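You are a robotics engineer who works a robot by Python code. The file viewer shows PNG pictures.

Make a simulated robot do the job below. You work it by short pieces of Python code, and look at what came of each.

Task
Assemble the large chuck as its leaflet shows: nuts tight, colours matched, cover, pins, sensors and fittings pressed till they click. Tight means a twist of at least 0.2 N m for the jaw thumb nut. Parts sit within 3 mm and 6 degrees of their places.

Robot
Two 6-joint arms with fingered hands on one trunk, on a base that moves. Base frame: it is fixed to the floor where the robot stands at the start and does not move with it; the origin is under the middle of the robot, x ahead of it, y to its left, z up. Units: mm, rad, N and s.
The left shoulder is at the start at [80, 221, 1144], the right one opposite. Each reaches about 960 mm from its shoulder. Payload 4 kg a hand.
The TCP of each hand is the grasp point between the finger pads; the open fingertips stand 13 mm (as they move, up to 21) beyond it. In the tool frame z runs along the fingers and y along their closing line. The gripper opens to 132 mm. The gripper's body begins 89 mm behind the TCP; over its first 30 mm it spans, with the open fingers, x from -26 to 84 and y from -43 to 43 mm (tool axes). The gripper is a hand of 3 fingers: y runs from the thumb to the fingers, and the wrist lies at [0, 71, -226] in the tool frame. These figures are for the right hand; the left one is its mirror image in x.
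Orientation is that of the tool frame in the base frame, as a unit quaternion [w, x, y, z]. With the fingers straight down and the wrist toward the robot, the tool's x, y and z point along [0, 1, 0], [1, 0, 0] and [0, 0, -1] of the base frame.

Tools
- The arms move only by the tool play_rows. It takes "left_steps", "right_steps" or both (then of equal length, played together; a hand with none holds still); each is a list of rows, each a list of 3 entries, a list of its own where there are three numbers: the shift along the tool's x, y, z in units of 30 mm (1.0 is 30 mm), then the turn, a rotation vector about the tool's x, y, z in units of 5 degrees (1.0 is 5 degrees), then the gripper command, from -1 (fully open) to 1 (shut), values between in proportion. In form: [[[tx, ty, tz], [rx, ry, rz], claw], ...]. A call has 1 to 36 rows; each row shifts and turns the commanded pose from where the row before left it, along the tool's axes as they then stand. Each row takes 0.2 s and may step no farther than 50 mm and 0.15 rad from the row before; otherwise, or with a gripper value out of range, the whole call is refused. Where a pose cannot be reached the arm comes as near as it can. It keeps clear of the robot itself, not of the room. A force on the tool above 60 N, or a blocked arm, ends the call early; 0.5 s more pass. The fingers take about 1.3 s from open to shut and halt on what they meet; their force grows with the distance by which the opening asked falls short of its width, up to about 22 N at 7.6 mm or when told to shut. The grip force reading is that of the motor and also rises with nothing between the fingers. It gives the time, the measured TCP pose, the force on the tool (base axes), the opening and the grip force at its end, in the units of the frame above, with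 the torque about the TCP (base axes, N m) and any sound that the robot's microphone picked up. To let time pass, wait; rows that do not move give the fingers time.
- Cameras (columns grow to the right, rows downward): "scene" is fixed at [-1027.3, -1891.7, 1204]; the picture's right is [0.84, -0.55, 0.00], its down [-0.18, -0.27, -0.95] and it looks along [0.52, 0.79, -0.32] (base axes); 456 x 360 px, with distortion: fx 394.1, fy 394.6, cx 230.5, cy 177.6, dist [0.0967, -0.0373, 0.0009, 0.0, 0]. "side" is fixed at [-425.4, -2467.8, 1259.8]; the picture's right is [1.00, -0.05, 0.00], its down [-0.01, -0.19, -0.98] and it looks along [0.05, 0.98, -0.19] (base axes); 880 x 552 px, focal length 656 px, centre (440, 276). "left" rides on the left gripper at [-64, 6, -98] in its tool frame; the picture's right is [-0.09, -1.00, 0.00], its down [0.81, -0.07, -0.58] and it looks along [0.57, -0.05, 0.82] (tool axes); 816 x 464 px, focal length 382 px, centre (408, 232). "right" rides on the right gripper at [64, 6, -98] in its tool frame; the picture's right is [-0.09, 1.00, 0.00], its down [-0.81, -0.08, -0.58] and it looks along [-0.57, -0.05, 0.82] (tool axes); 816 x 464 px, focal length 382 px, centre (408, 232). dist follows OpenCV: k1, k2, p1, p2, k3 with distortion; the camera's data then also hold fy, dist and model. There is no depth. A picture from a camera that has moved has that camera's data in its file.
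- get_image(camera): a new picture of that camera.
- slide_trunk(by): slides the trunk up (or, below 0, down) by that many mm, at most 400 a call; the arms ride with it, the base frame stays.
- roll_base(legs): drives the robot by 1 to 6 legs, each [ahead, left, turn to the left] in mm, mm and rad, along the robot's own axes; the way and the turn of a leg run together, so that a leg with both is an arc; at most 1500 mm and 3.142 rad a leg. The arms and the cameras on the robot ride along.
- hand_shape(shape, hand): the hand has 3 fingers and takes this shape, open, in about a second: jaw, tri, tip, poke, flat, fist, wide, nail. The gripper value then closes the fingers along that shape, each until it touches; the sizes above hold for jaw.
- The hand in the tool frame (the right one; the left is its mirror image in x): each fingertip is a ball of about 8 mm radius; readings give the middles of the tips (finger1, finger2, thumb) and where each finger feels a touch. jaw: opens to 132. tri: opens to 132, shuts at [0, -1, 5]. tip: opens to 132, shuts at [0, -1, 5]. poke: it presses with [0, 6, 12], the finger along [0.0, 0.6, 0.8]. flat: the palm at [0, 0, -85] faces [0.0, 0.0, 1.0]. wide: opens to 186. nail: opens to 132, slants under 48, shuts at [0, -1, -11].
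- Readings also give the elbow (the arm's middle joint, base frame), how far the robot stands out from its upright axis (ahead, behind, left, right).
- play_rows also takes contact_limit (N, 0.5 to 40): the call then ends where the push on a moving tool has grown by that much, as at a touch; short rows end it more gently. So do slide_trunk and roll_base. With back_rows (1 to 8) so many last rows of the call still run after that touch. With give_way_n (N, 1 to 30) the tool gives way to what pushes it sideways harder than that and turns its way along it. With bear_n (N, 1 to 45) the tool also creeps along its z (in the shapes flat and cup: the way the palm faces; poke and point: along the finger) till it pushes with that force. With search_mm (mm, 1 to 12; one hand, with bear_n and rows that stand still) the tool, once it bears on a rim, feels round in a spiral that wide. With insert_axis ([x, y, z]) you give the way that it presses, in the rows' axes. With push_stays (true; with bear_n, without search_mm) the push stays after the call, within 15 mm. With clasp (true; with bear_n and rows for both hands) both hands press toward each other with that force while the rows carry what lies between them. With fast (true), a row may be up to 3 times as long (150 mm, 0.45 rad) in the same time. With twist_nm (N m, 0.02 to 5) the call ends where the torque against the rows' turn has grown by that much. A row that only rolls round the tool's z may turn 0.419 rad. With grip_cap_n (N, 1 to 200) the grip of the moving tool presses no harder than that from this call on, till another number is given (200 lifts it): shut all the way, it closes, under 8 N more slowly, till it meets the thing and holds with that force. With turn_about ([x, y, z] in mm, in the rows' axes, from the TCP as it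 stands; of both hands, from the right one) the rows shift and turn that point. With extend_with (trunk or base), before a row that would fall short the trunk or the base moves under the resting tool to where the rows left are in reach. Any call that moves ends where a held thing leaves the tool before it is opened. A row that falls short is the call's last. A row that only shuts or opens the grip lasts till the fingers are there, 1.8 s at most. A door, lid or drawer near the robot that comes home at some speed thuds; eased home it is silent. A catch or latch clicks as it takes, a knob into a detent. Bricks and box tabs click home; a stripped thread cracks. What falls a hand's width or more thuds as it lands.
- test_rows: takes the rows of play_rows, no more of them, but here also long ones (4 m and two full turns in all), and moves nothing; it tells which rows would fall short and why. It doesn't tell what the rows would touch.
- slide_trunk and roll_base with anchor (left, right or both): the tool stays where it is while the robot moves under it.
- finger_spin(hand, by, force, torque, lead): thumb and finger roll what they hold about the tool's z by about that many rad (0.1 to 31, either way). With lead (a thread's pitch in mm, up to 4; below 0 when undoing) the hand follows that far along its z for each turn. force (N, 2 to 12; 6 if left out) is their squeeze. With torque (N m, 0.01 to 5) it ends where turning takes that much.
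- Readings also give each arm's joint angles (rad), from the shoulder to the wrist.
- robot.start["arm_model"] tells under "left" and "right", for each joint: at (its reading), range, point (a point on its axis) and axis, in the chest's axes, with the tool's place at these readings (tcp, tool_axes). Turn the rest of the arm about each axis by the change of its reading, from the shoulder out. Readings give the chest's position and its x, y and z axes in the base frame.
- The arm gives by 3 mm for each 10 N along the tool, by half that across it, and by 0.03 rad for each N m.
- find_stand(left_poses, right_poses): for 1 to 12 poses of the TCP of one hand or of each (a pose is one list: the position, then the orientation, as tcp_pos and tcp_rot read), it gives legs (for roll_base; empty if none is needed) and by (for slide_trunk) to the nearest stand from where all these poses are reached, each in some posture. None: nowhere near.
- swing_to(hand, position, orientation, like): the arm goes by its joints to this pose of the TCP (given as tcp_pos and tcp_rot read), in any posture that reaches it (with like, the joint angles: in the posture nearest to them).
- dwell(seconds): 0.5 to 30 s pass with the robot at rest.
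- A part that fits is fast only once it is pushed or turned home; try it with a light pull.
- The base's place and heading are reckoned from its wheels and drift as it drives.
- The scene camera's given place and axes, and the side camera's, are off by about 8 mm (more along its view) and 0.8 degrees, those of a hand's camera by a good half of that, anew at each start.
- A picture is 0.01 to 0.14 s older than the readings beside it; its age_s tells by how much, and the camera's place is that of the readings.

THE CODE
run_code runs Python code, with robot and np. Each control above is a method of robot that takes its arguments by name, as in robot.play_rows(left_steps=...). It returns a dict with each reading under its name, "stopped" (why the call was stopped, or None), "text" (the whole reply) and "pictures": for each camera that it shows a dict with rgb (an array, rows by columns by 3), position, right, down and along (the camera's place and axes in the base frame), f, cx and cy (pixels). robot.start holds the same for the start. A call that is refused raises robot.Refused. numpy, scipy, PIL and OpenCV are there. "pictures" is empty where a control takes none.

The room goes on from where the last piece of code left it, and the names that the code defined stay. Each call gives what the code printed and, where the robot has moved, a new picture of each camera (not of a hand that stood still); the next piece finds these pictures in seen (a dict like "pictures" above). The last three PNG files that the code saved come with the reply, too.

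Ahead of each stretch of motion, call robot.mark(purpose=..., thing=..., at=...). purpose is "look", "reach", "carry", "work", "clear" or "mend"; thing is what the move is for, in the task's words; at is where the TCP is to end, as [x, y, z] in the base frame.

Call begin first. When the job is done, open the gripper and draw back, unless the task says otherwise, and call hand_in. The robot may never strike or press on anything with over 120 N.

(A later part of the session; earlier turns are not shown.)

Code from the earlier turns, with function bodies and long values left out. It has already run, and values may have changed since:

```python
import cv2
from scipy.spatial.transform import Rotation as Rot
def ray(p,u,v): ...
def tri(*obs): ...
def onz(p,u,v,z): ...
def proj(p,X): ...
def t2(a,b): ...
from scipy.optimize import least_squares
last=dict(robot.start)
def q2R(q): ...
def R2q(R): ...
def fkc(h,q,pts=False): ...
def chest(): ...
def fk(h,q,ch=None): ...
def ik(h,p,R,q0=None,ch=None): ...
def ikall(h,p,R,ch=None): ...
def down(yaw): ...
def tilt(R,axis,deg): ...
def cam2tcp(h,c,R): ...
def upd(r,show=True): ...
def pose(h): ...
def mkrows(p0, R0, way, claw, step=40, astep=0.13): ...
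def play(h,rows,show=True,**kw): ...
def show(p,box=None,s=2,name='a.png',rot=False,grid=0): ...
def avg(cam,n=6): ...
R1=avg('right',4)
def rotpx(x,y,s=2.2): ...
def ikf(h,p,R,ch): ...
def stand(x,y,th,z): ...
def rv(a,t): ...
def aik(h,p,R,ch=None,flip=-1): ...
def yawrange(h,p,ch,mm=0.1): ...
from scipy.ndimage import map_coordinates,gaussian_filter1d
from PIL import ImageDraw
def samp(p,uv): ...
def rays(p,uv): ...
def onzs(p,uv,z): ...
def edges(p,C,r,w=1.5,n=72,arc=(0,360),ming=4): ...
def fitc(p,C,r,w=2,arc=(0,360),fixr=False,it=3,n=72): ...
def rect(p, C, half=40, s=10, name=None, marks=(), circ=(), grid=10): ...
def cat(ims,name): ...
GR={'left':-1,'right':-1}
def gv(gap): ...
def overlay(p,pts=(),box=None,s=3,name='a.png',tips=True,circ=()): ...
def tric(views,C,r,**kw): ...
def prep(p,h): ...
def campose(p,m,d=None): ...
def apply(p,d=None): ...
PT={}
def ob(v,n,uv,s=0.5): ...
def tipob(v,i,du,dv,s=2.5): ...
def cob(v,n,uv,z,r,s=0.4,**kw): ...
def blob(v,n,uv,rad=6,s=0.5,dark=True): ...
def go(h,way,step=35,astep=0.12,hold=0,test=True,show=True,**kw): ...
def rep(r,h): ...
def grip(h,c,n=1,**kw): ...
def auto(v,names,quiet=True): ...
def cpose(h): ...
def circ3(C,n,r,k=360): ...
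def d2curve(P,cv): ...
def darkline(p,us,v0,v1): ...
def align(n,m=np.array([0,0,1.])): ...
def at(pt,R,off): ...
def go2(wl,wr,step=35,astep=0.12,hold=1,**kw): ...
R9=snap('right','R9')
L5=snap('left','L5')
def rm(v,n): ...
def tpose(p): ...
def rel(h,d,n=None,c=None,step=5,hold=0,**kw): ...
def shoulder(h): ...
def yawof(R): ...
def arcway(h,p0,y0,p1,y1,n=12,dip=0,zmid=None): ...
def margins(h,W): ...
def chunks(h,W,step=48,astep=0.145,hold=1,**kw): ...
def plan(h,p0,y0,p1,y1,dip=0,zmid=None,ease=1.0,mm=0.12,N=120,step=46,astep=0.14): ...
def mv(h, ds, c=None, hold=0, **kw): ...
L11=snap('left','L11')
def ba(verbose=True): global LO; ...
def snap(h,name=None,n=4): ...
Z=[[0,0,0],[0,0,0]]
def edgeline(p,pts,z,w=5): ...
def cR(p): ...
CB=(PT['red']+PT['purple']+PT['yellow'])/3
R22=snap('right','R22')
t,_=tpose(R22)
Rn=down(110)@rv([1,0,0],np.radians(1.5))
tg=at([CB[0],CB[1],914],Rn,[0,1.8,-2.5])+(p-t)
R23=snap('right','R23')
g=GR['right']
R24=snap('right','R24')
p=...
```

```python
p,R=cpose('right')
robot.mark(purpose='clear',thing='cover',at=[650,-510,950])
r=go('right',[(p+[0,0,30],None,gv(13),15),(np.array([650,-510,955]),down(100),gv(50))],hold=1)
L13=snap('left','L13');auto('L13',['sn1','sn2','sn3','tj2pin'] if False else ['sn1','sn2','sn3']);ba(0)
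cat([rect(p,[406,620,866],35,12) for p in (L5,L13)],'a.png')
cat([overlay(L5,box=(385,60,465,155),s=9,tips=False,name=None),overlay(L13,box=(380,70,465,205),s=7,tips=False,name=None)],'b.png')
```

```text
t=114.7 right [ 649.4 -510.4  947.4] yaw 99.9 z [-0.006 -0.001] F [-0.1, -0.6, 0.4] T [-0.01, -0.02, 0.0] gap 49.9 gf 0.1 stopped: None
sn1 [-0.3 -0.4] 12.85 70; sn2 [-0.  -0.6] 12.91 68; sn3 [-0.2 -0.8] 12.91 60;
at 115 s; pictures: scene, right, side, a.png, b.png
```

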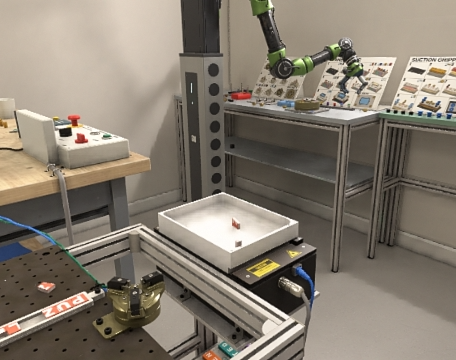

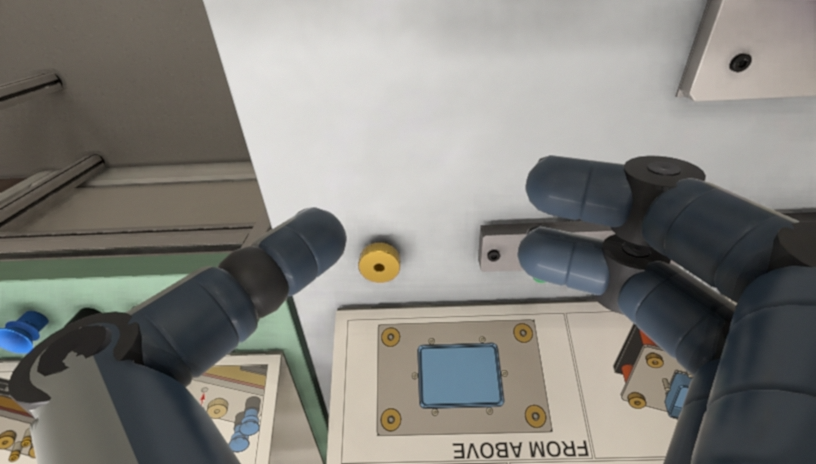

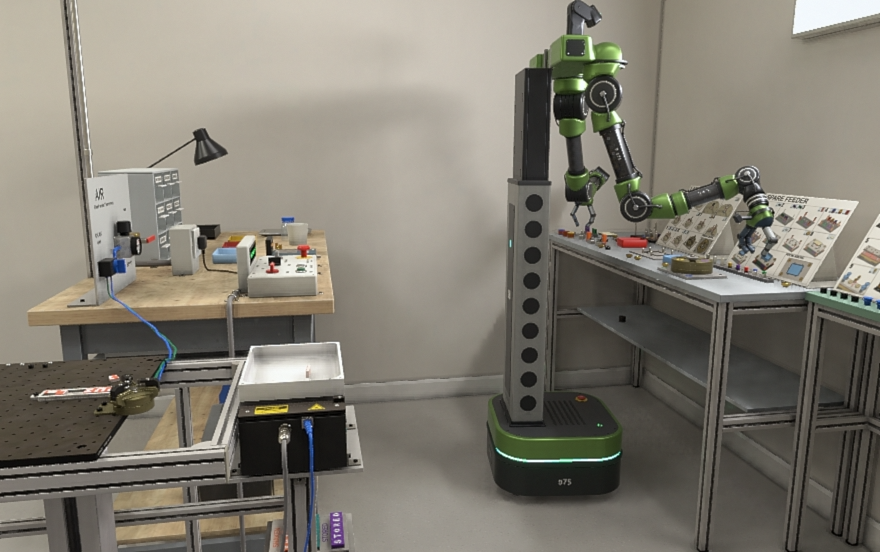

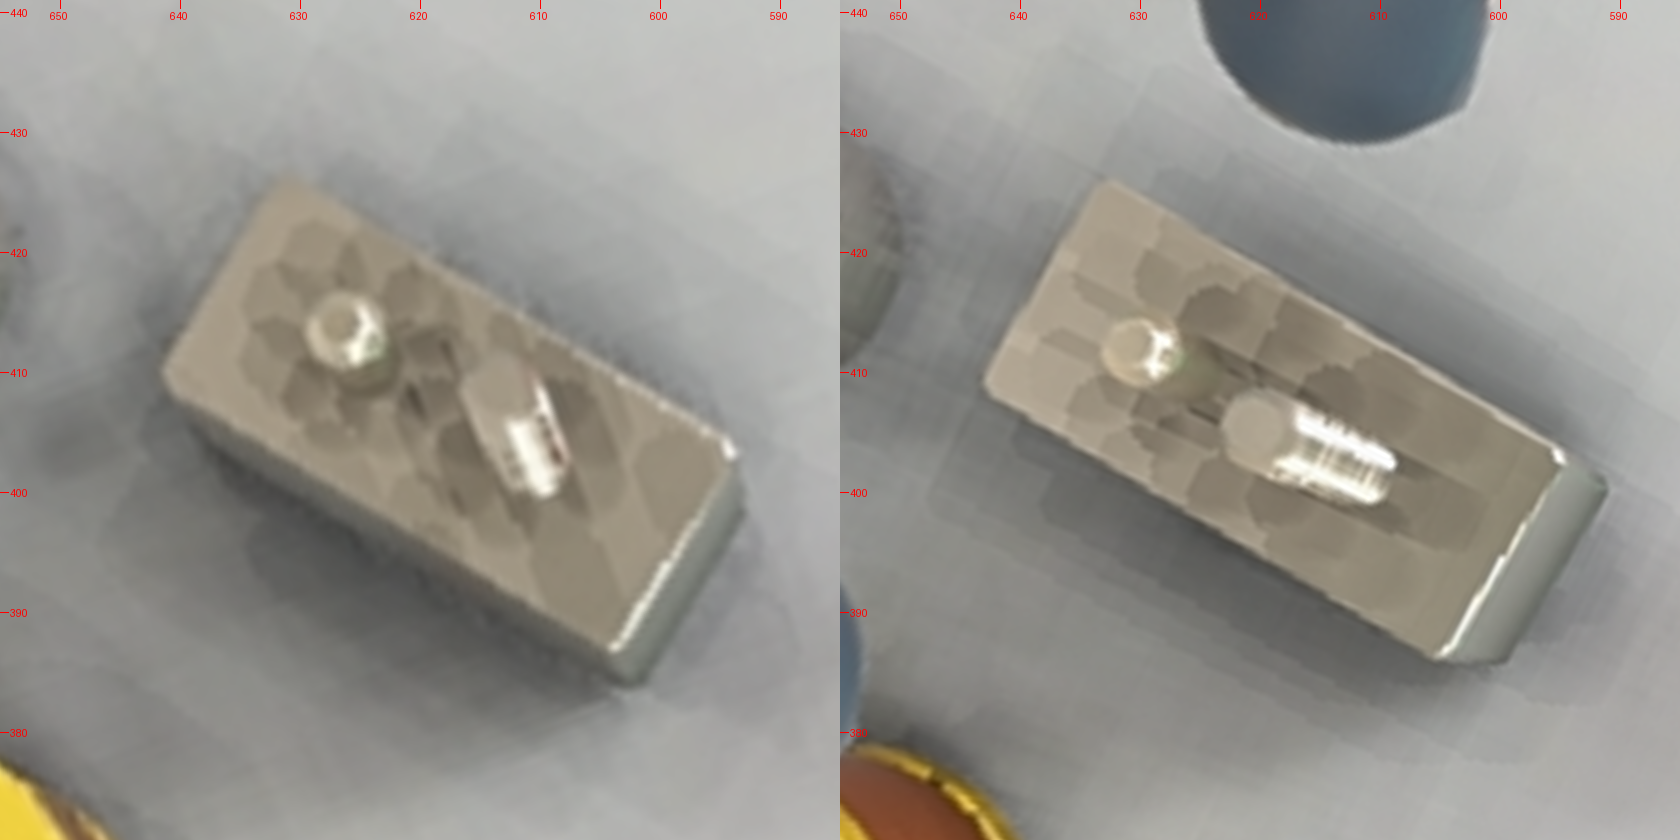

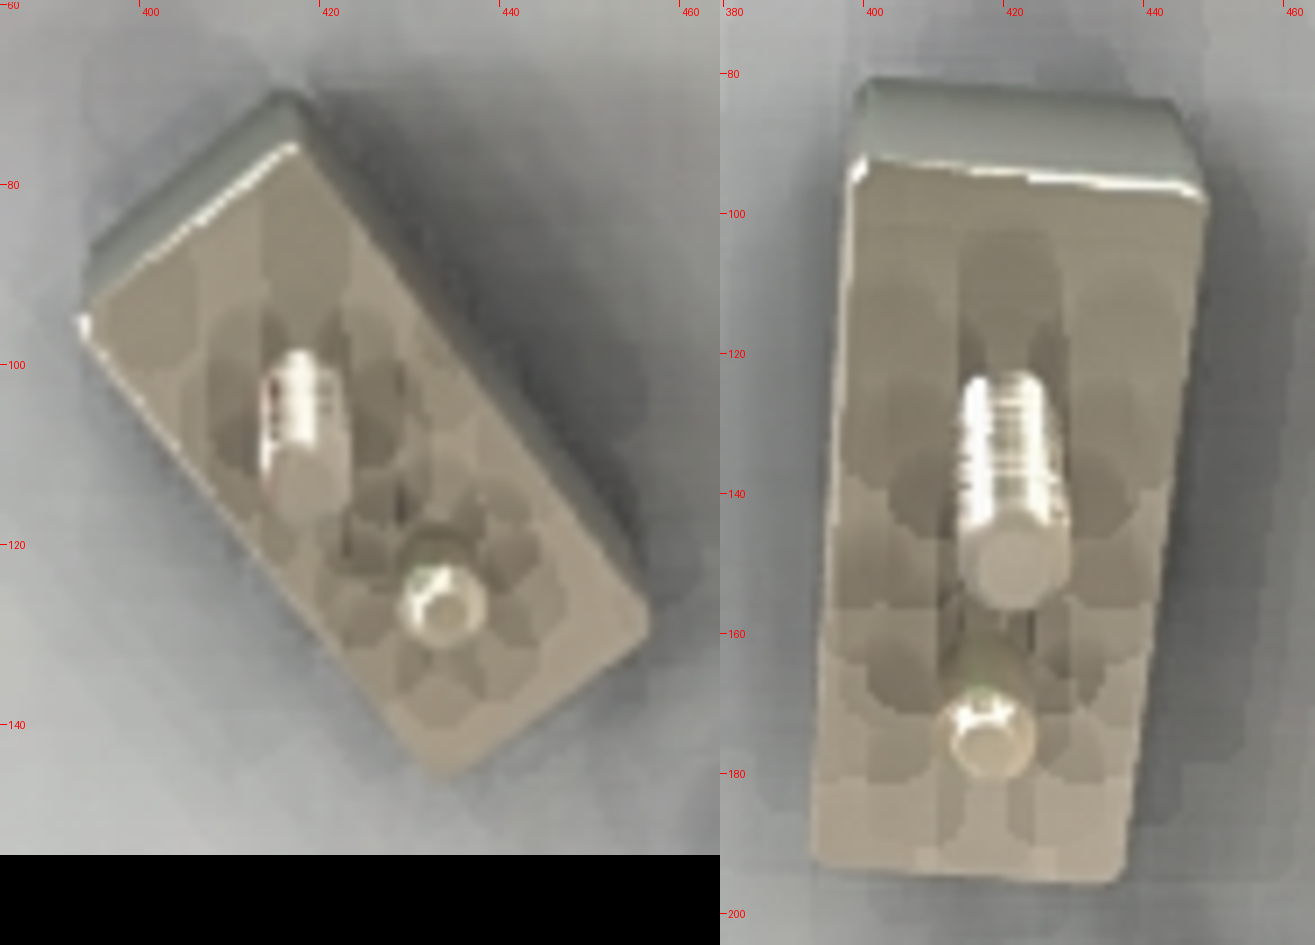

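```python
def hv(d): a=np.radians(d);return np.array([np.cos(a),np.sin(a),0])
def lineedges(p,A,B,w=1.2,n=24,ming=3):
    A=np.array(A,float);B=np.array(B,float);d=(B-A)/np.linalg.norm(B-A);nn=np.array([-d[1],d[0],0]);ss=np.arange(-w,w+1e-6,0.05)
    X=(A+(B-A)*np.linspace(0,1,n)[:,None])[:,None,:]+ss[None,:,None]*nn
    uv=proj(p,X);g=np.linalg.norm(gaussian_filter1d(samp(p,uv),5,axis=1,order=1,mode='nearest'),axis=-1)*20
    k=g.argmax(1);ok=(k>2)&(k<len(ss)-3)&(g.max(1)>ming);return X[np.arange(n),k][ok]
def fitrect(p,C,hd,L,W,free=False,sides=(0,1,2,3),w=1.5,it=3):
    C=np.array(C,float)
    for i in range(it):
        a,b=hv(hd),hv(hd+90);E=[];ww=w if i==0 else 0.9
        S=[(C+a*L/2-b*(W/2-2),C+a*L/2+b*(W/2-2)),(C-a*L/2-b*(W/2-2),C-a*L/2+b*(W/2-2)),(C+b*W/2-a*(L/2-2),C+b*W/2+a*(L/2-2)),(C-b*W/2-a*(L/2-2),C-b*W/2+a*(L/2-2))]
        E={k:lineedges(p,*S[k],w=ww,n=14 if k<2 else 30) for k in sides}
        def f(x):
            a,b=hv(x[2]),hv(x[2]+90);c=np.array([x[0],x[1],C[2]]);l,w_=(x[3],x[4]) if free else (L,W)
            return np.concatenate([(E[k]-c)@[a,-a,b,-b][k]-[l,l,w_,w_][k]/2 for k in sides]+[[0.01*(x[0]-C[0]),0.01*(x[1]-C[1])]])
        s=least_squares(f,[C[0],C[1],hd,L,W],loss='cauchy',f_scale=0.15);C[:2]=s.x[:2];hd=s.x[2]
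        if free: L,W=s.x[3:]
    return dict(C=C,hd=hd,L=L,W=W,n=int((np.abs(s.fun)<0.35).sum()))
for z in (866,867,868,869):
    print(z,[ (f['C'].round(2),round(f['hd'],1),round(f['L'],1),round(f['W'],1),f['n']) for f in (fitrect(p,[406.3,618,z],238,44,20,True) for p in (L5,L13))])
print('stud top',tri((L5,418.8,112.7),(L13,421.3,150)),'pin top',tri((L5,434.3,127.3),(L13,418.7,176.5)))
CH=np.degrees(np.arctan2(*(CB-PT['yellow'])[[1,0]]));print('chuck heading',CH,np.degrees(np.arctan2(*(PT['red']-PT['purple'])[[1,0]]))-90)
for k in range(3):
    hd=CH+120*k
    for p in (R1,R9,L11):
        try:
            f=fitrect(p,CB+hv(hd)*42,hd,44,20.5,True,sides=(0,2,3));d=f['C']-CB;print(k,round(f['hd'],1),'outer end r',round(d@hv(hd)+f['L']/2,2),'side off',round(d@hv(hd+90),2),'W',round(f['W'],2),f['n'])
        except Exception as e: print(e)
```

```text
866 [(array([406.75, 617.83, 866.  ]), np.float64(239.1), np.float64(44.1), np.float64(20.6), 84), (array([406.21, 619.09, 866.  ]), np.float64(239.1), np.float64(44.8), np.float64(20.7), 88)]
867 [(array([406.46, 617.68, 867.  ]), np.float64(239.1), np.float64(44.0), np.float64(20.5), 84), (array([406.04, 618.71, 867.  ]), np.float64(239.1), np.float64(44.5), np.float64(20.6), 88)]
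868 [(array([406.18, 617.53, 868.  ]), np.float64(239.1), np.float64(43.8), np.float64(20.4), 83), (array([405.88, 618.33, 868.  ]), np.float64(239.1), np.float64(44.2), np.float64(20.4), 88)]
869 [(array([405.9 , 617.38, 869.  ]), np.float64(239.1), np.float64(43.6), np.float64(20.3), 83), (array([405.71, 617.96, 869.  ]), np.float64(239.1), np.float64(43.9), np.float64(20.3), 88)]
stud top (array([400.933, 610.079, 891.805]), [0.3, 0.3]) pin top (array([408.706, 623.79 , 881.726]), [0.0, 0.0])
chuck heading 7.8724753999775 7.752431284241354
0 7.9 outer end r 63.8 side off -0.41 W 21.18 72
0 7.1 outer end r 63.9 side off -0.1 W 20.94 70
0 7.8 outer end r 64.55 side off 0.16 W 21.67 72
1 127.9 outer end r 64.2 side off 0.41 W 21.09 76
1 127.9 outer end r 64.38 side off 0.34 W 21.39 64
1 127.9 outer end r 63.82 side off -0.06 W 21.05 57
2 248.1 outer end r 64.6 side off -0.04 W 21.48 76
2 248.0 outer end r 64.52 side off -0.11 W 21.72 76
2 247.9 outer end r 64.16 side off -0.09 W 21.01 55
at 115 s; pictures: none, as the robot has not moved
```

```python
def delta(h,p_view,tg,Rn): 
    # way point for go(): the target corrected by what this view says about the hand's true place
    t,Rv=tpose(p_view);p,R=cpose(h);return tg+(p-t),Rn@Rv.T@R if False else R@Rv.T@Rn
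f=fitrect(L13,[405.6,617.6,870.3],239.1,43.8,20.2);print(f)
Rn=down(f['hd']+90);tg=at(f['C'],Rn,[0,-0.3,1.2])
robot.mark(purpose='reach',thing='base jaw',at=tg.tolist())
a,Rn2=delta('left',L13,tg,Rn)
r=go('left',[(a+[0,0,22],Rn2,gv(32),15),(a,Rn2,None,8)],hold=1)
L14=snap('left','L14');t,R=tpose(L14);f=fitrect(L14,[405.6,617.6,870.3],239.1,43.8,20.2,w=2.5);print(f,R.T@(f['C']-t),yawof(R)+360-f['hd'])
```

```text
{'C': array([405.451, 617.41 , 870.3  ]), 'hd': np.float64(239.0489529611374), 'L': 43.8, 'W': 20.2, 'n': 89}
t=116.3 left [406.  619.2 871. ] yaw 328.9 z [0.002 0.002] F [0.4, 0.3, -0.6] T [0.03, 0.02, -0.04] gap 32.6 gf 0.2 stopped: None
{'C': array([405.272, 617.232, 870.3  ]), 'hd': np.float64(239.06939016208833), 'L': 43.8, 'W': 20.2, 'n': 87} [ 0.103 -0.846  1.139] 89.78656309029412
at 116 s; pictures: scene, left, side
```

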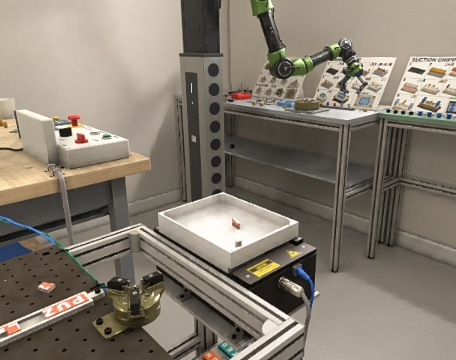

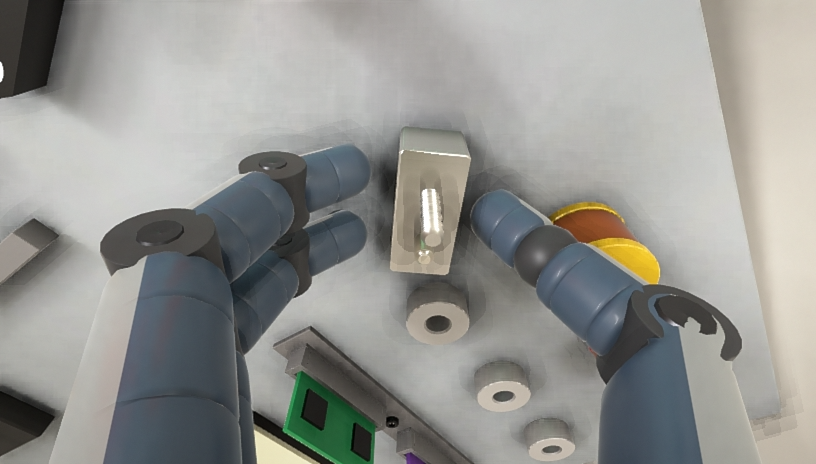

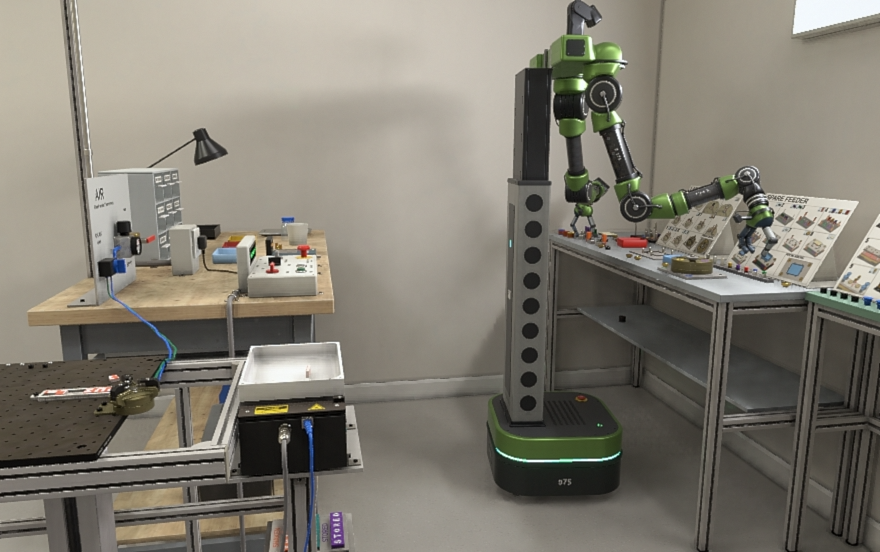

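```python
r=grip('left',1,grip_cap_n=14)
L15=snap('left','L15');auto('L15',['sn1','sn2','sn3']);ba(0);t,R=tpose(L15);f=fitrect(L15,[405.6,617.6,870.3],239.1,43.8,20.2,w=2.5);off=R.T@(f['C']-t);print(f,off,yawof(R)+360-f['hd'])
def slot(k,z=902.3,r=42.1):
    c=CB+hv(CH+120*k)*r;c[2]=z;return c
p,R=cpose('left');tg=slot(0,935)
W=[(p+[0,0,10],R,None,5),(p+[0,0,60],R,None,25)]+plan('left',p+[0,0,60],329,tg,CH+90+360,dip=110,zmid=960,ease=1.0)
print(np.array([np.r_[w[0],aik('left',w[0],w[1])[0]] for w in W]).round(1))
```

```text
t=117.7 left [405.9 619.1 870.8] yaw 328.9 z [0.003 0.002] F [0.7, -0.2, -1.0] T [0.01, -0.02, 0.02] gap 18.2 gf 14.7 stopped: None
   | left_touch: [[-11.8, 9.7, 4.8], [11.2, 10.0, 4.7], [-0.2, -9.6, 3.7]]
   tips [[-11.6, 15.6, 5.2], [12.7, 15.3, 5.7], [0.5, -16.6, 2.9]]
sn1 [ 0.  -1.1] 12.88 67; sn2 [-0.1 -0.6] 12.98 63; sn3 [-0.3 -0.3] 13.05 53; 
{'C': array([406.644, 616.953, 870.3  ]), 'hd': np.float64(239.11013239916622), 'L': 43.8, 'W': 20.2, 'n': 72} [0.615 0.4   1.023] 89.76430937409145
tilt max 46.0 min margin 0.14 n 30
[[ 405.9  619.1  880.8    1.     0.3    0.     1.4   -0.7   -1.7   -1.7]
 [ 405.9  619.1  930.8    1.     0.3    0.     1.5   -0.7   -1.8   -1.8]
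 [ 433.4  596.6  933.8    1.     0.3    0.     1.6   -0.7   -1.8   -1.6]
 [ 452.6  578.9  936.     0.9    0.2    0.     1.7   -0.7   -1.8   -1.5]
 [ 464.7  566.6  937.4    0.9    0.2    0.     1.7   -0.7   -1.8   -1.3]
 [ 476.4  554.1  938.9    0.8    0.1    0.     1.8   -0.7   -1.8   -1.2]
 [ 492.9  534.9  941.     0.8    0.     0.     1.9   -0.7   -1.8   -1.1]
 [ 513.2  508.6  943.7    0.7    0.     0.     1.9   -0.6   -1.8   -0.9]
 [ 531.7  481.8  946.3    0.6   -0.     0.     2.    -0.6   -1.8   -0.7]
 [ 552.3  447.7  949.3    0.6   -0.1    0.     2.    -0.5   -1.8   -0.6]
 [ 570.5  413.3  952.1    0.5   -0.1    0.     2.    -0.4   -1.8   -0.4]
 [ 586.6  378.7  954.4    0.5   -0.1    0.     2.1   -0.3   -1.8   -0.3]
 [ 600.8  343.9  956.4    0.4   -0.1    0.     2.1   -0.1   -1.9   -0.2]
 [ 613.4  309.   958.     0.4   -0.1    0.     2.1   -0.    -1.9   -0. ]
 [ 624.7  273.8  959.1    0.3   -0.1    0.     2.1    0.1   -1.9    0.1]
 [ 634.6  238.3  959.8    0.3   -0.1    0.     2.1    0.2   -1.9    0.2]
 [ 643.4  202.1  960.     0.2   -0.1    0.     2.1    0.3   -1.8    0.4]
 [ 651.   165.1  959.8    0.2   -0.1    0.     2.1    0.5   -1.8    0.5]
 [ 657.2  127.1  959.1    0.1   -0.1    0.     2.     0.6   -1.8    0.7]
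 [ 661.1   95.9  958.2    0.1   -0.1    0.     2.     0.6   -1.8    0.8]
 [ 663.8   63.8  957.1   -0.    -0.     0.     2.     0.7   -1.8    1. ]
 [ 665.3   30.8  955.7   -0.1    0.     0.     1.9    0.7   -1.8    1.1]
 [ 665.2   -3.2  954.    -0.2    0.1    0.     1.9    0.7   -1.7    1.3]
 [ 664.   -29.2  952.6   -0.2    0.1    0.     1.8    0.7   -1.7    1.5]
 [ 661.8  -55.7  951.1   -0.3    0.2    0.     1.7    0.7   -1.7    1.6]
 [ 656.9  -91.7  949.    -0.4    0.3    0.     1.6    0.7   -1.7    1.8]
 [ 649.8 -128.4  946.7   -0.4    0.3    0.     1.6    0.7   -1.6    1.9]
 [ 640.2 -165.5  944.2   -0.5    0.3    0.     1.5    0.6   -1.6    2.1]
 [ 627.8 -202.8  941.7   -0.6    0.4    0.     1.5    0.6   -1.5    2.2]
 [ 612.4 -240.1  939.    -0.7    0.4    0.     1.5    0.5   -1.4    2.3]
 [ 594.1 -277.   936.3   -0.8    0.4    0.     1.4    0.5   -1.3    2.4]
 [ 583.7 -295.3  935.    -0.8    0.4    0.     1.4    0.4   -1.3    2.5]]
at 118 s; pictures: scene, left, side
```

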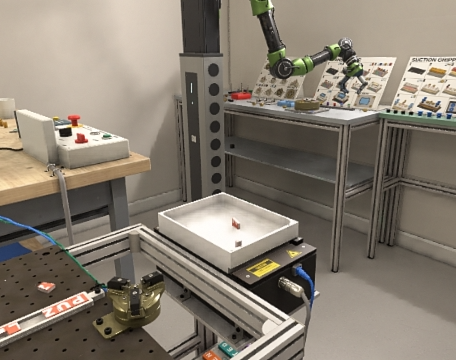

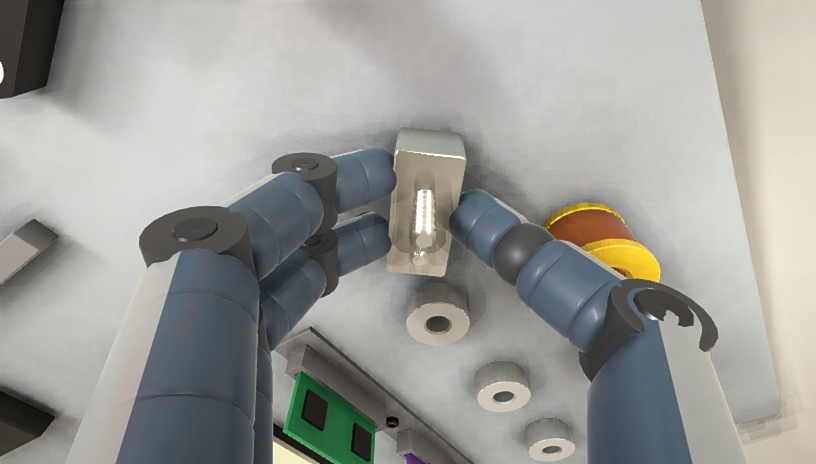

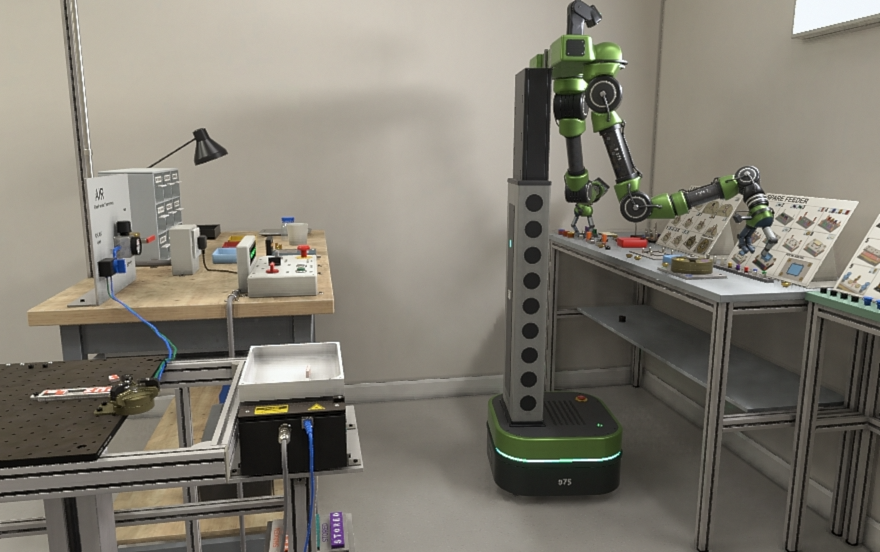

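```python
robot.mark(purpose='carry',thing='base jaw',at=slot(0,911).tolist())
r=chunks('left',W,step=49.5,astep=0.149,hold=2);print(last['left_fingertips'])
L16=snap('left','L16');auto('L16',['red','yellow','purple','green']);ba(0)
t,R=tpose(L16);print(t)
overlay(L16,box=(300,60,540,300),s=5,circ=[([CB[0],CB[1],909.2],19)])
```

```text
36 rows
t=125.9 left [ 587.1 -293.6  935.2] yaw 97.8 z [ 0.001 -0.005] F [0.9, -0.4, -0.8] T [0.01, 0.01, 0.0] gap 17.3 gf 14.1 stopped: None
   | left_touch: [[-12.4, 9.2, 4.1], [11.5, 9.0, 4.4], [-0.2, -10.8, 4.4]]
[[-11.3, 14.0, 3.9], [11.9, 13.5, 5.1], [-0.1, -16.3, 4.0]]
red poor 23 11.78
yellow [ 0.2 -1.6] 12.04 72; purple poor 35 13.14
green poor 25 10.12

[ 586.648 -295.996  936.048]
at 126 s; pictures: scene, left, side, a.png
```

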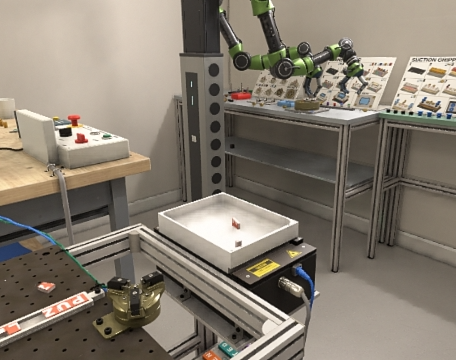

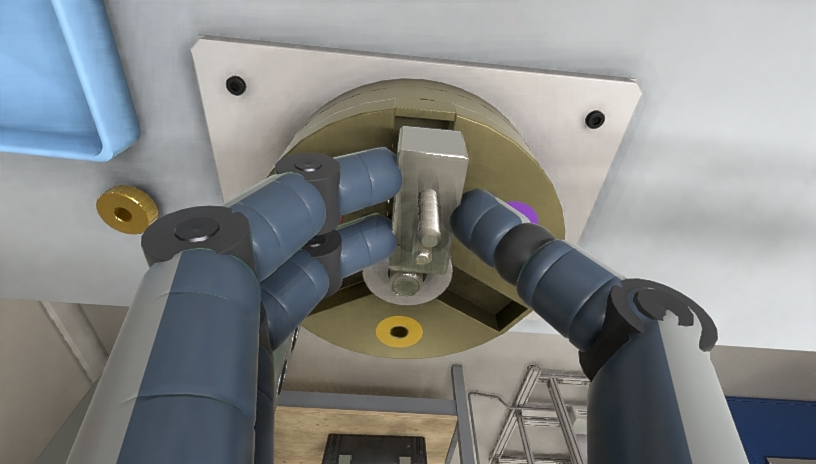

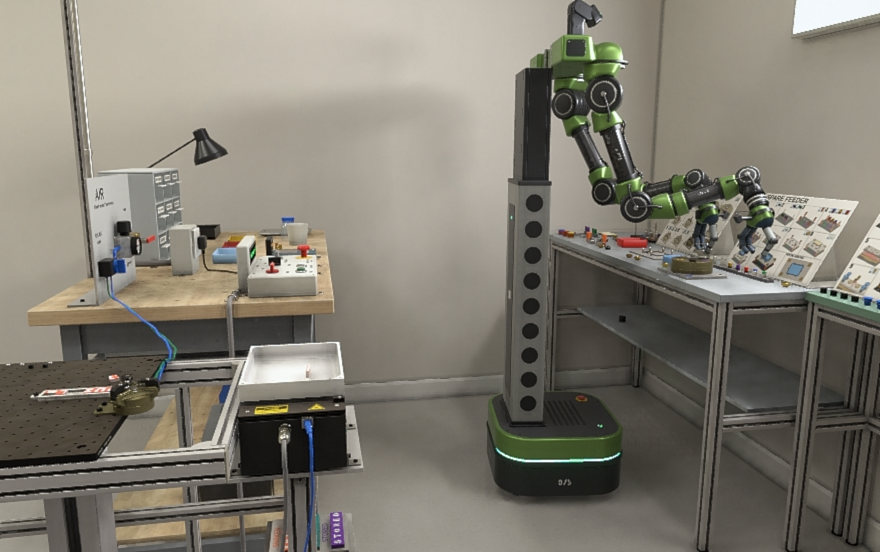

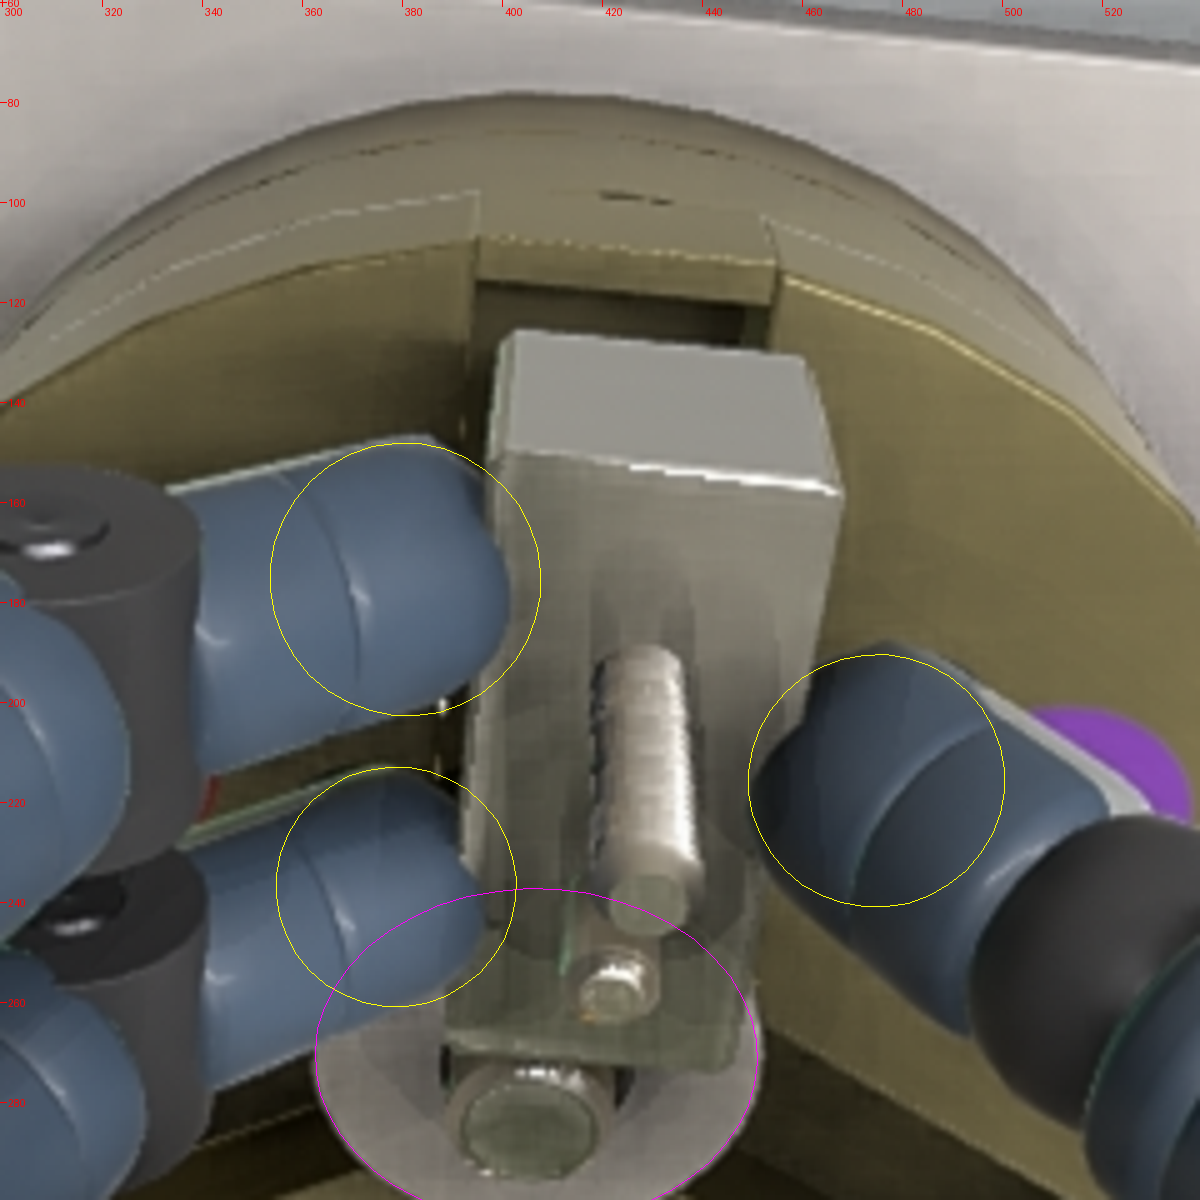

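```python
def pxedges(p,X,w=3,ming=3):
    uv=proj(p,X);d=np.gradient(uv,axis=0);d/=np.linalg.norm(d,axis=1)[:,None];nn=np.c_[-d[:,1],d[:,0]];ss=np.arange(-w,w+1e-6,0.1)
    U=uv[:,None]+ss[None,:,None]*nn[:,None];g=np.linalg.norm(gaussian_filter1d(samp(p,U),6,axis=1,order=1,mode='nearest'),axis=-1)*10
    k=g.argmax(1);ok=(k>1)&(k<len(ss)-2)&(g.max(1)>ming);return U[np.arange(len(X)),k],nn,ok
def seg(A,B,n=12): return np.array(A,float)+(np.array(B,float)-A)*np.linspace(0,1,n)[:,None]
def ring(C,r,a0=0,a1=360,n=24):
    a=np.radians(np.linspace(a0,a1,n));return np.array(C,float)+r*np.c_[np.cos(a),np.sin(a),0*a]
def fit3(p,curves,C,R,sig,pts=(),ws=(4,2.5,1.8),C0=None,R0=None):
    C=np.array(C,float);C0=C.copy() if C0 is None else C0;R0=R.copy() if R0 is None else R0;x=np.r_[C-C0,Rot.from_matrix(R@R0.T).as_rotvec()]
    for w in ws:
        Rx=Rot.from_rotvec(x[3:]).as_matrix()@R0;E=[pxedges(p,C0+x[:3]+c@Rx.T,w) for c in curves]
        P=np.vstack([c[e[2]] for c,e in zip(curves,E)]);U=np.vstack([e[0][e[2]] for e in E]);N=np.vstack([e[1][e[2]] for e in E])
        def f(x):
            Rx=Rot.from_rotvec(x[3:]).as_matrix()@R0
            r=[((proj(p,C0+x[:3]+P@Rx.T)-U)*N).sum(1)/0.7]
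            for X,uv in pts: r.append((proj(p,C0+x[:3]+Rx@X)-uv)/0.25)
            return np.concatenate(r+[3*x/sig])
        s=least_squares(f,x,loss='soft_l1');x=s.x
    Rx=Rot.from_rotvec(x[3:]).as_matrix()@R0
    return C0+x[:3],Rx,round(float(np.median(np.abs(s.fun[:len(P)]))*0.7),2)
def wire(p,items,box,s=5,name='a.png'):
    im=overlay(p,box=box,s=s,name=None,tips=False);d=ImageDraw.Draw(im)
    for curves,C,R,col in items:
        for c in curves: d.line([((u-box[0]+.5)*s,(v-box[1]+.5)*s) for u,v in proj(p,C+c@R.T)],fill=col)
    if name: im.save(name)
    return im
def Rz(d): return rv([0,0,1],np.radians(d))
def mjcurves(s):
    # s=+1: the camera looks at the outer (stud) end
    l,w=21.9,10.1
    return [seg([s*l,-8,0],[s*l,8,0]),seg([-s*l,-8,0],[-s*l,8,0]),seg([s*l,-8,-20],[s*l,8,-20]),seg([s*21,w,0],[s*12,w,0],8),seg([s*21,-w,0],[s*14,-w,0],6),seg([-s*21,w,0],[-s*16,w,0],5),seg([-s*21,-w,0],[-s*16,-w,0],5),seg([s*21.3,w,-2],[s*21.3,w,-18],8),seg([s*21.3,-w,-2],[s*21.3,-w,-18],8)]
STUD=np.array([8.7,0,21.7]);PIN=np.array([-7.2,0,11.5])
def info(C,R): return C.round(2),'hd %.1f'%(np.degrees(np.arctan2(R[1,0],R[0,0]))%360),'tilt',np.degrees(R[:2,2]).round(1)
SG=np.array([3,3,0.7,.08,.08,.08])
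t,R=tpose(L14);C,Rj,e=fit3(L14,mjcurves(1),[405.3,617.2,870.3],Rz(239.1),SG);print(info(C,Rj),e,proj(L14,C+Rj@STUD),proj(L14,C+Rj@PIN))
im1=wire(L14,[(mjcurves(1)+[ring(STUD,2.4),ring(PIN,1.7)],C,Rj,'red')],(370,100,490,290),6,None)
t,R=tpose(L16);C,Rj,e=fit3(L16,mjcurves(1),t+R@[0,-0.7,1.1],Rz(yawof(R)-90),SG,pts=[(STUD,(429.2,240.3))]);print(info(C,Rj),e,R.T@(C-t))
slotc=[seg([22.15,-9,0],[22.15,9,0]),seg([22,10.6,0],[14,10.6,0],8),seg([22,-10.6,0],[18,-10.6,0],5)]
blob('L16','screwL',(236,85.5),11);blob('L16','screwR',(595,119),11)
im2=wire(L16,[(mjcurves(1)+[ring(STUD,2.4),ring(PIN,1.7)],C,Rj,'red'),(slotc,slot(0),Rz(CH),'cyan')],(370,100,490,290),6,None)
cat([im1,im2],'a.png');print(proj(L16,PT['screwL']),proj(L16,PT['screwR']),slot(0))
```

```text
(array([405.21, 617.78, 870.15]), 'hd 239.0', 'tilt', array([ 0. , -0.1])) 0.12 [432.287 237.864] [424.039 260.954]
(array([ 586.1 , -296.53,  934.65]), 'hd 7.9', 'tilt', array([-1.4,  0.7])) 0.23 [ 0.62  -0.451  1.399]
L16 screwL 235.1 85.6
L16 screwR 594.2 119.4
[237.278  86.213] [593.104 120.694] [ 583.699 -295.283  902.3  ]
at 126 s; pictures: a.png
```

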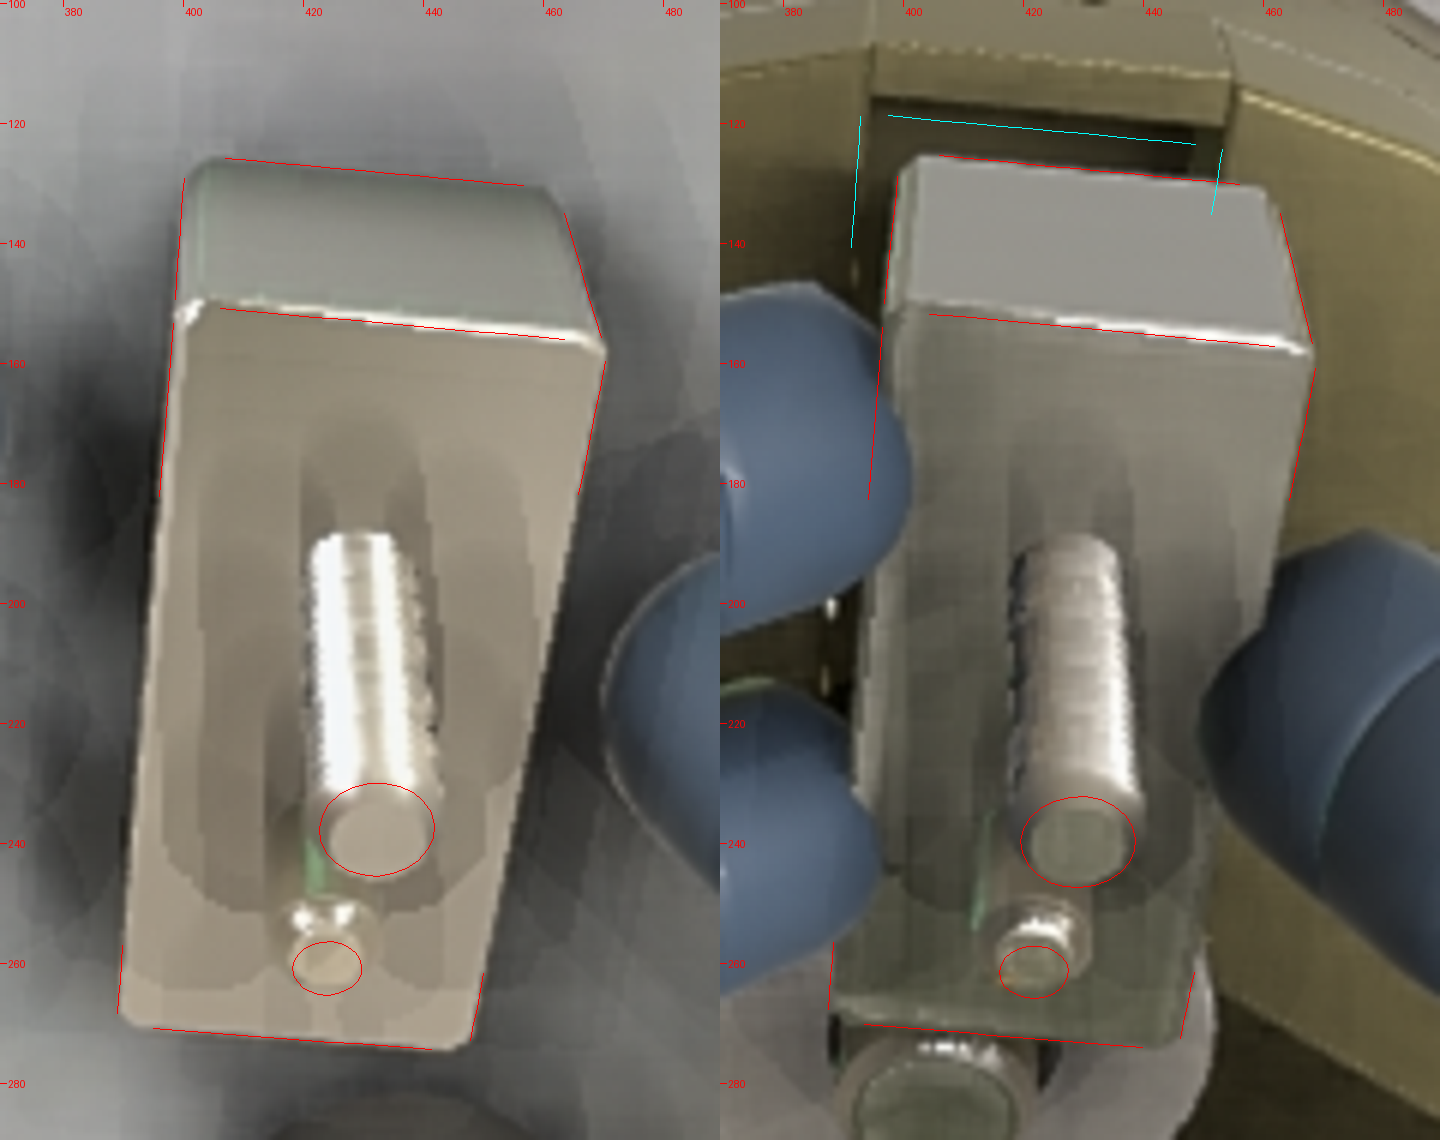

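```python
def fmask(p):
    im=cv2.GaussianBlur(p['rgb'],(5,5),0).astype(int);m=(im[...,2]>im[...,0]+4)&(im[...,2]>=im[...,1]-2)&(im.max(-1)<175)&(im[...,1]>=im[...,0]-1)
    m=cv2.morphologyEx(m.astype(np.uint8),cv2.MORPH_OPEN,np.ones((7,7)));return cv2.dilate(m,np.ones((9,9)))
def hull(p,X,m,d=6):
    mm=np.zeros_like(m);cv2.fillConvexPoly(mm,cv2.convexHull(proj(p,X).round().astype(np.int32)),1);return m|cv2.dilate(mm,np.ones((2*d+1,2*d+1)))
def box3(C,R,l,w,z0,z1): return C+np.array([[a*l,b*w,z] for a in(-1,1) for b in(-1,1) for z in(z0,z1)])@R.T
def vis(p,curves,C,R,m):
    out=[]
    for c in curves:
        uv=proj(p,C+c@R.T).round().astype(int);ok=(uv[:,0]>5)&(uv[:,0]<810)&(uv[:,1]>5)&(uv[:,1]<458)
        ok[ok]&=m[uv[ok,1],uv[ok,0]]==0;i=0
        while i<len(c):
            j=i
            while j<len(c) and ok[j]: j+=1
            if j-i>=4: out.append(c[i:j])
            i=j+1
    return out
CB=(PT['red']+PT['purple']+PT['yellow'])/3;CB[2]=902.3
RR_=np.mean([np.linalg.norm((PT[n]-CB)[:2]) for n in('red','purple','yellow')]);print(CB,RR_)
def slotcurves(k): return [c@Rz(120*k).T for c in (seg([64.25,-9,0],[64.25,9,0]),seg([63,10.62,0],[26,10.62,0],24),seg([63,-10.62,0],[26,-10.62,0],24))]
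def chuckcurves(slots=(0,1,2)):
    cs=[ring(hv(a)*RR_,11.95,n=48) for a in(60,180,300)]
    for k in slots: cs+=slotcurves(k)
    return cs
def locate(p,m,slots=(0,1,2),extra=(),ws=(5,2.5,1.8)):
    cs=vis(p,chuckcurves(slots)+list(extra),CB,Rz(CH),m)
    C,R,e=fit3(p,cs,CB,Rz(CH),np.array([2,2,0.7,.002,.002,.004]),ws=ws);print('chuck here',(C-CB).round(2),info(C,R)[1:],e,sum(map(len,cs)));return C,R,cs
Cj=C.copy();m=hull(L16,box3(Cj,Rj,22,10.2,-20,0),fmask(L16))
Cc,Rc,cs=locate(L16,m)
wire(L16,[(cs,Cc,Rc,'cyan')],(260,60,580,380),3.5)
bot=Cj+Rj@[0,0,-20];d=Cc+Rc@[42.15,0,0]-bot;print(d)
```

```text
[ 542.062 -301.089  902.3  ] 46.08249593812303
chuck here [1.04 0.19 0.72] ('hd 7.8', 'tilt', array([0., 0.])) 0.21 154
[ -1.722   1.613 -11.639]
at 126 s; pictures: a.png
```

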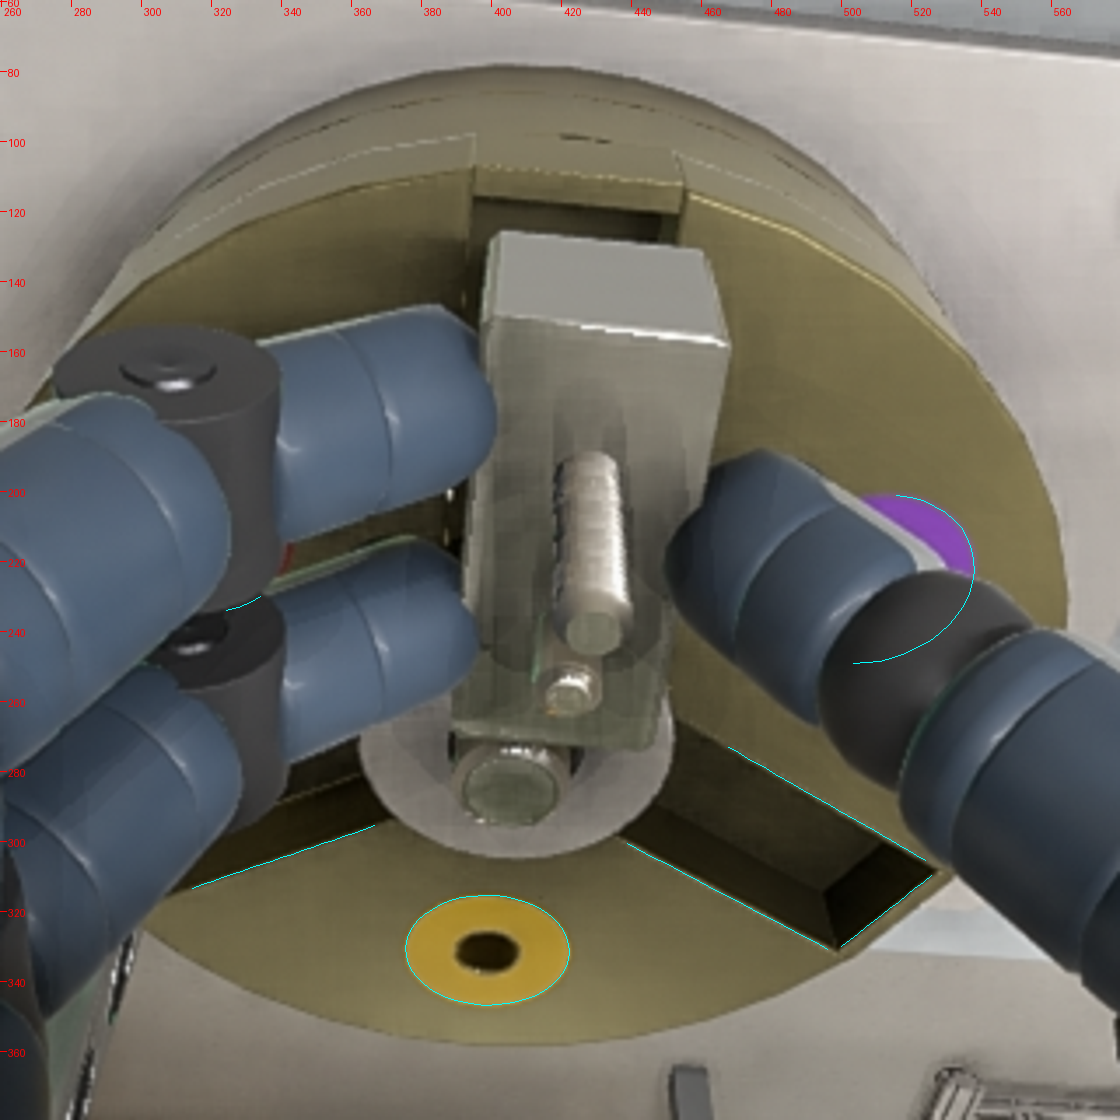

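```python
m=hull(L16,box3(Cj,Rj,22,10.2,-20,0),fmask(L16),d=1);m[195:260,495:560]=1;m[225:260,300:345]=1
cs=vis(L16,chuckcurves()+[ring([0,0,6.9],19,100,260)],Cc,Rc,m)
Cc,Rc,e=fit3(L16,cs,Cc,Rc,np.array([2,2,1.0,.003,.003,.004]),C0=CB,R0=Rz(CH));print(Cc-CB,info(Cc,Rc),e)
wire(L16,[(cs,Cc,Rc,'cyan')],(340,90,540,360),4)
d=Cc+Rc@[42.15,0,0]-bot;print(d)
```

```text
[1.441 0.233 1.214] (array([ 543.5 , -300.86,  903.51]), 'hd 7.7', 'tilt', array([-0., -0.])) 0.3
[ -1.311   1.6   -11.124]
at 126 s; pictures: a.png
```

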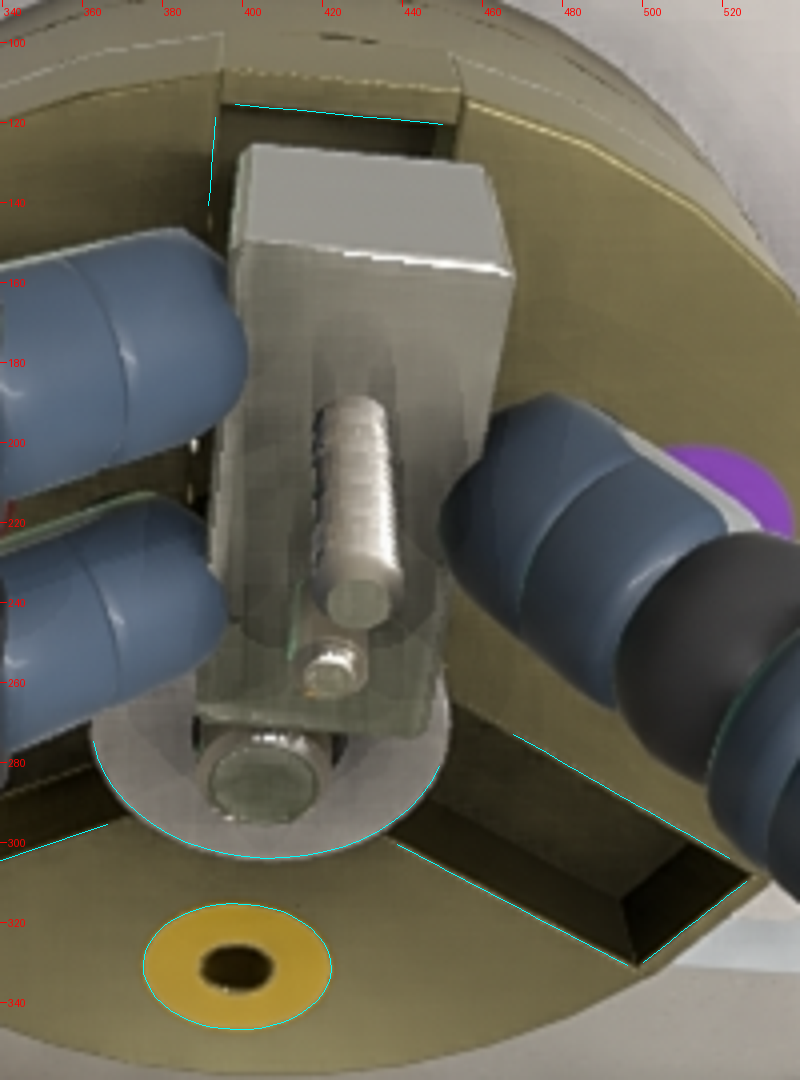

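```python
r=mv('left',[([-1.4,1.3,-5],3),([0,0,-16],2)],contact_limit=4)
L17=snap('left','L17');show(L17,(340,90,540,340),4,'a.png')
```

```text
t=128.2 left [ 586.1 -293.1  915.7] yaw 97.7 z [ 0.001 -0.004] F [-2.3, 2.1, 1.5] T [-0.01, 0.0, -0.01] gap 17.3 gf 14.1 stopped: None
   | left_touch: [[-12.4, 9.1, 4.2], [12.3, 9.5, 4.9], [-0.3, -12.2, 5.3]]
at 128 s; pictures: scene, left, side, a.png
```

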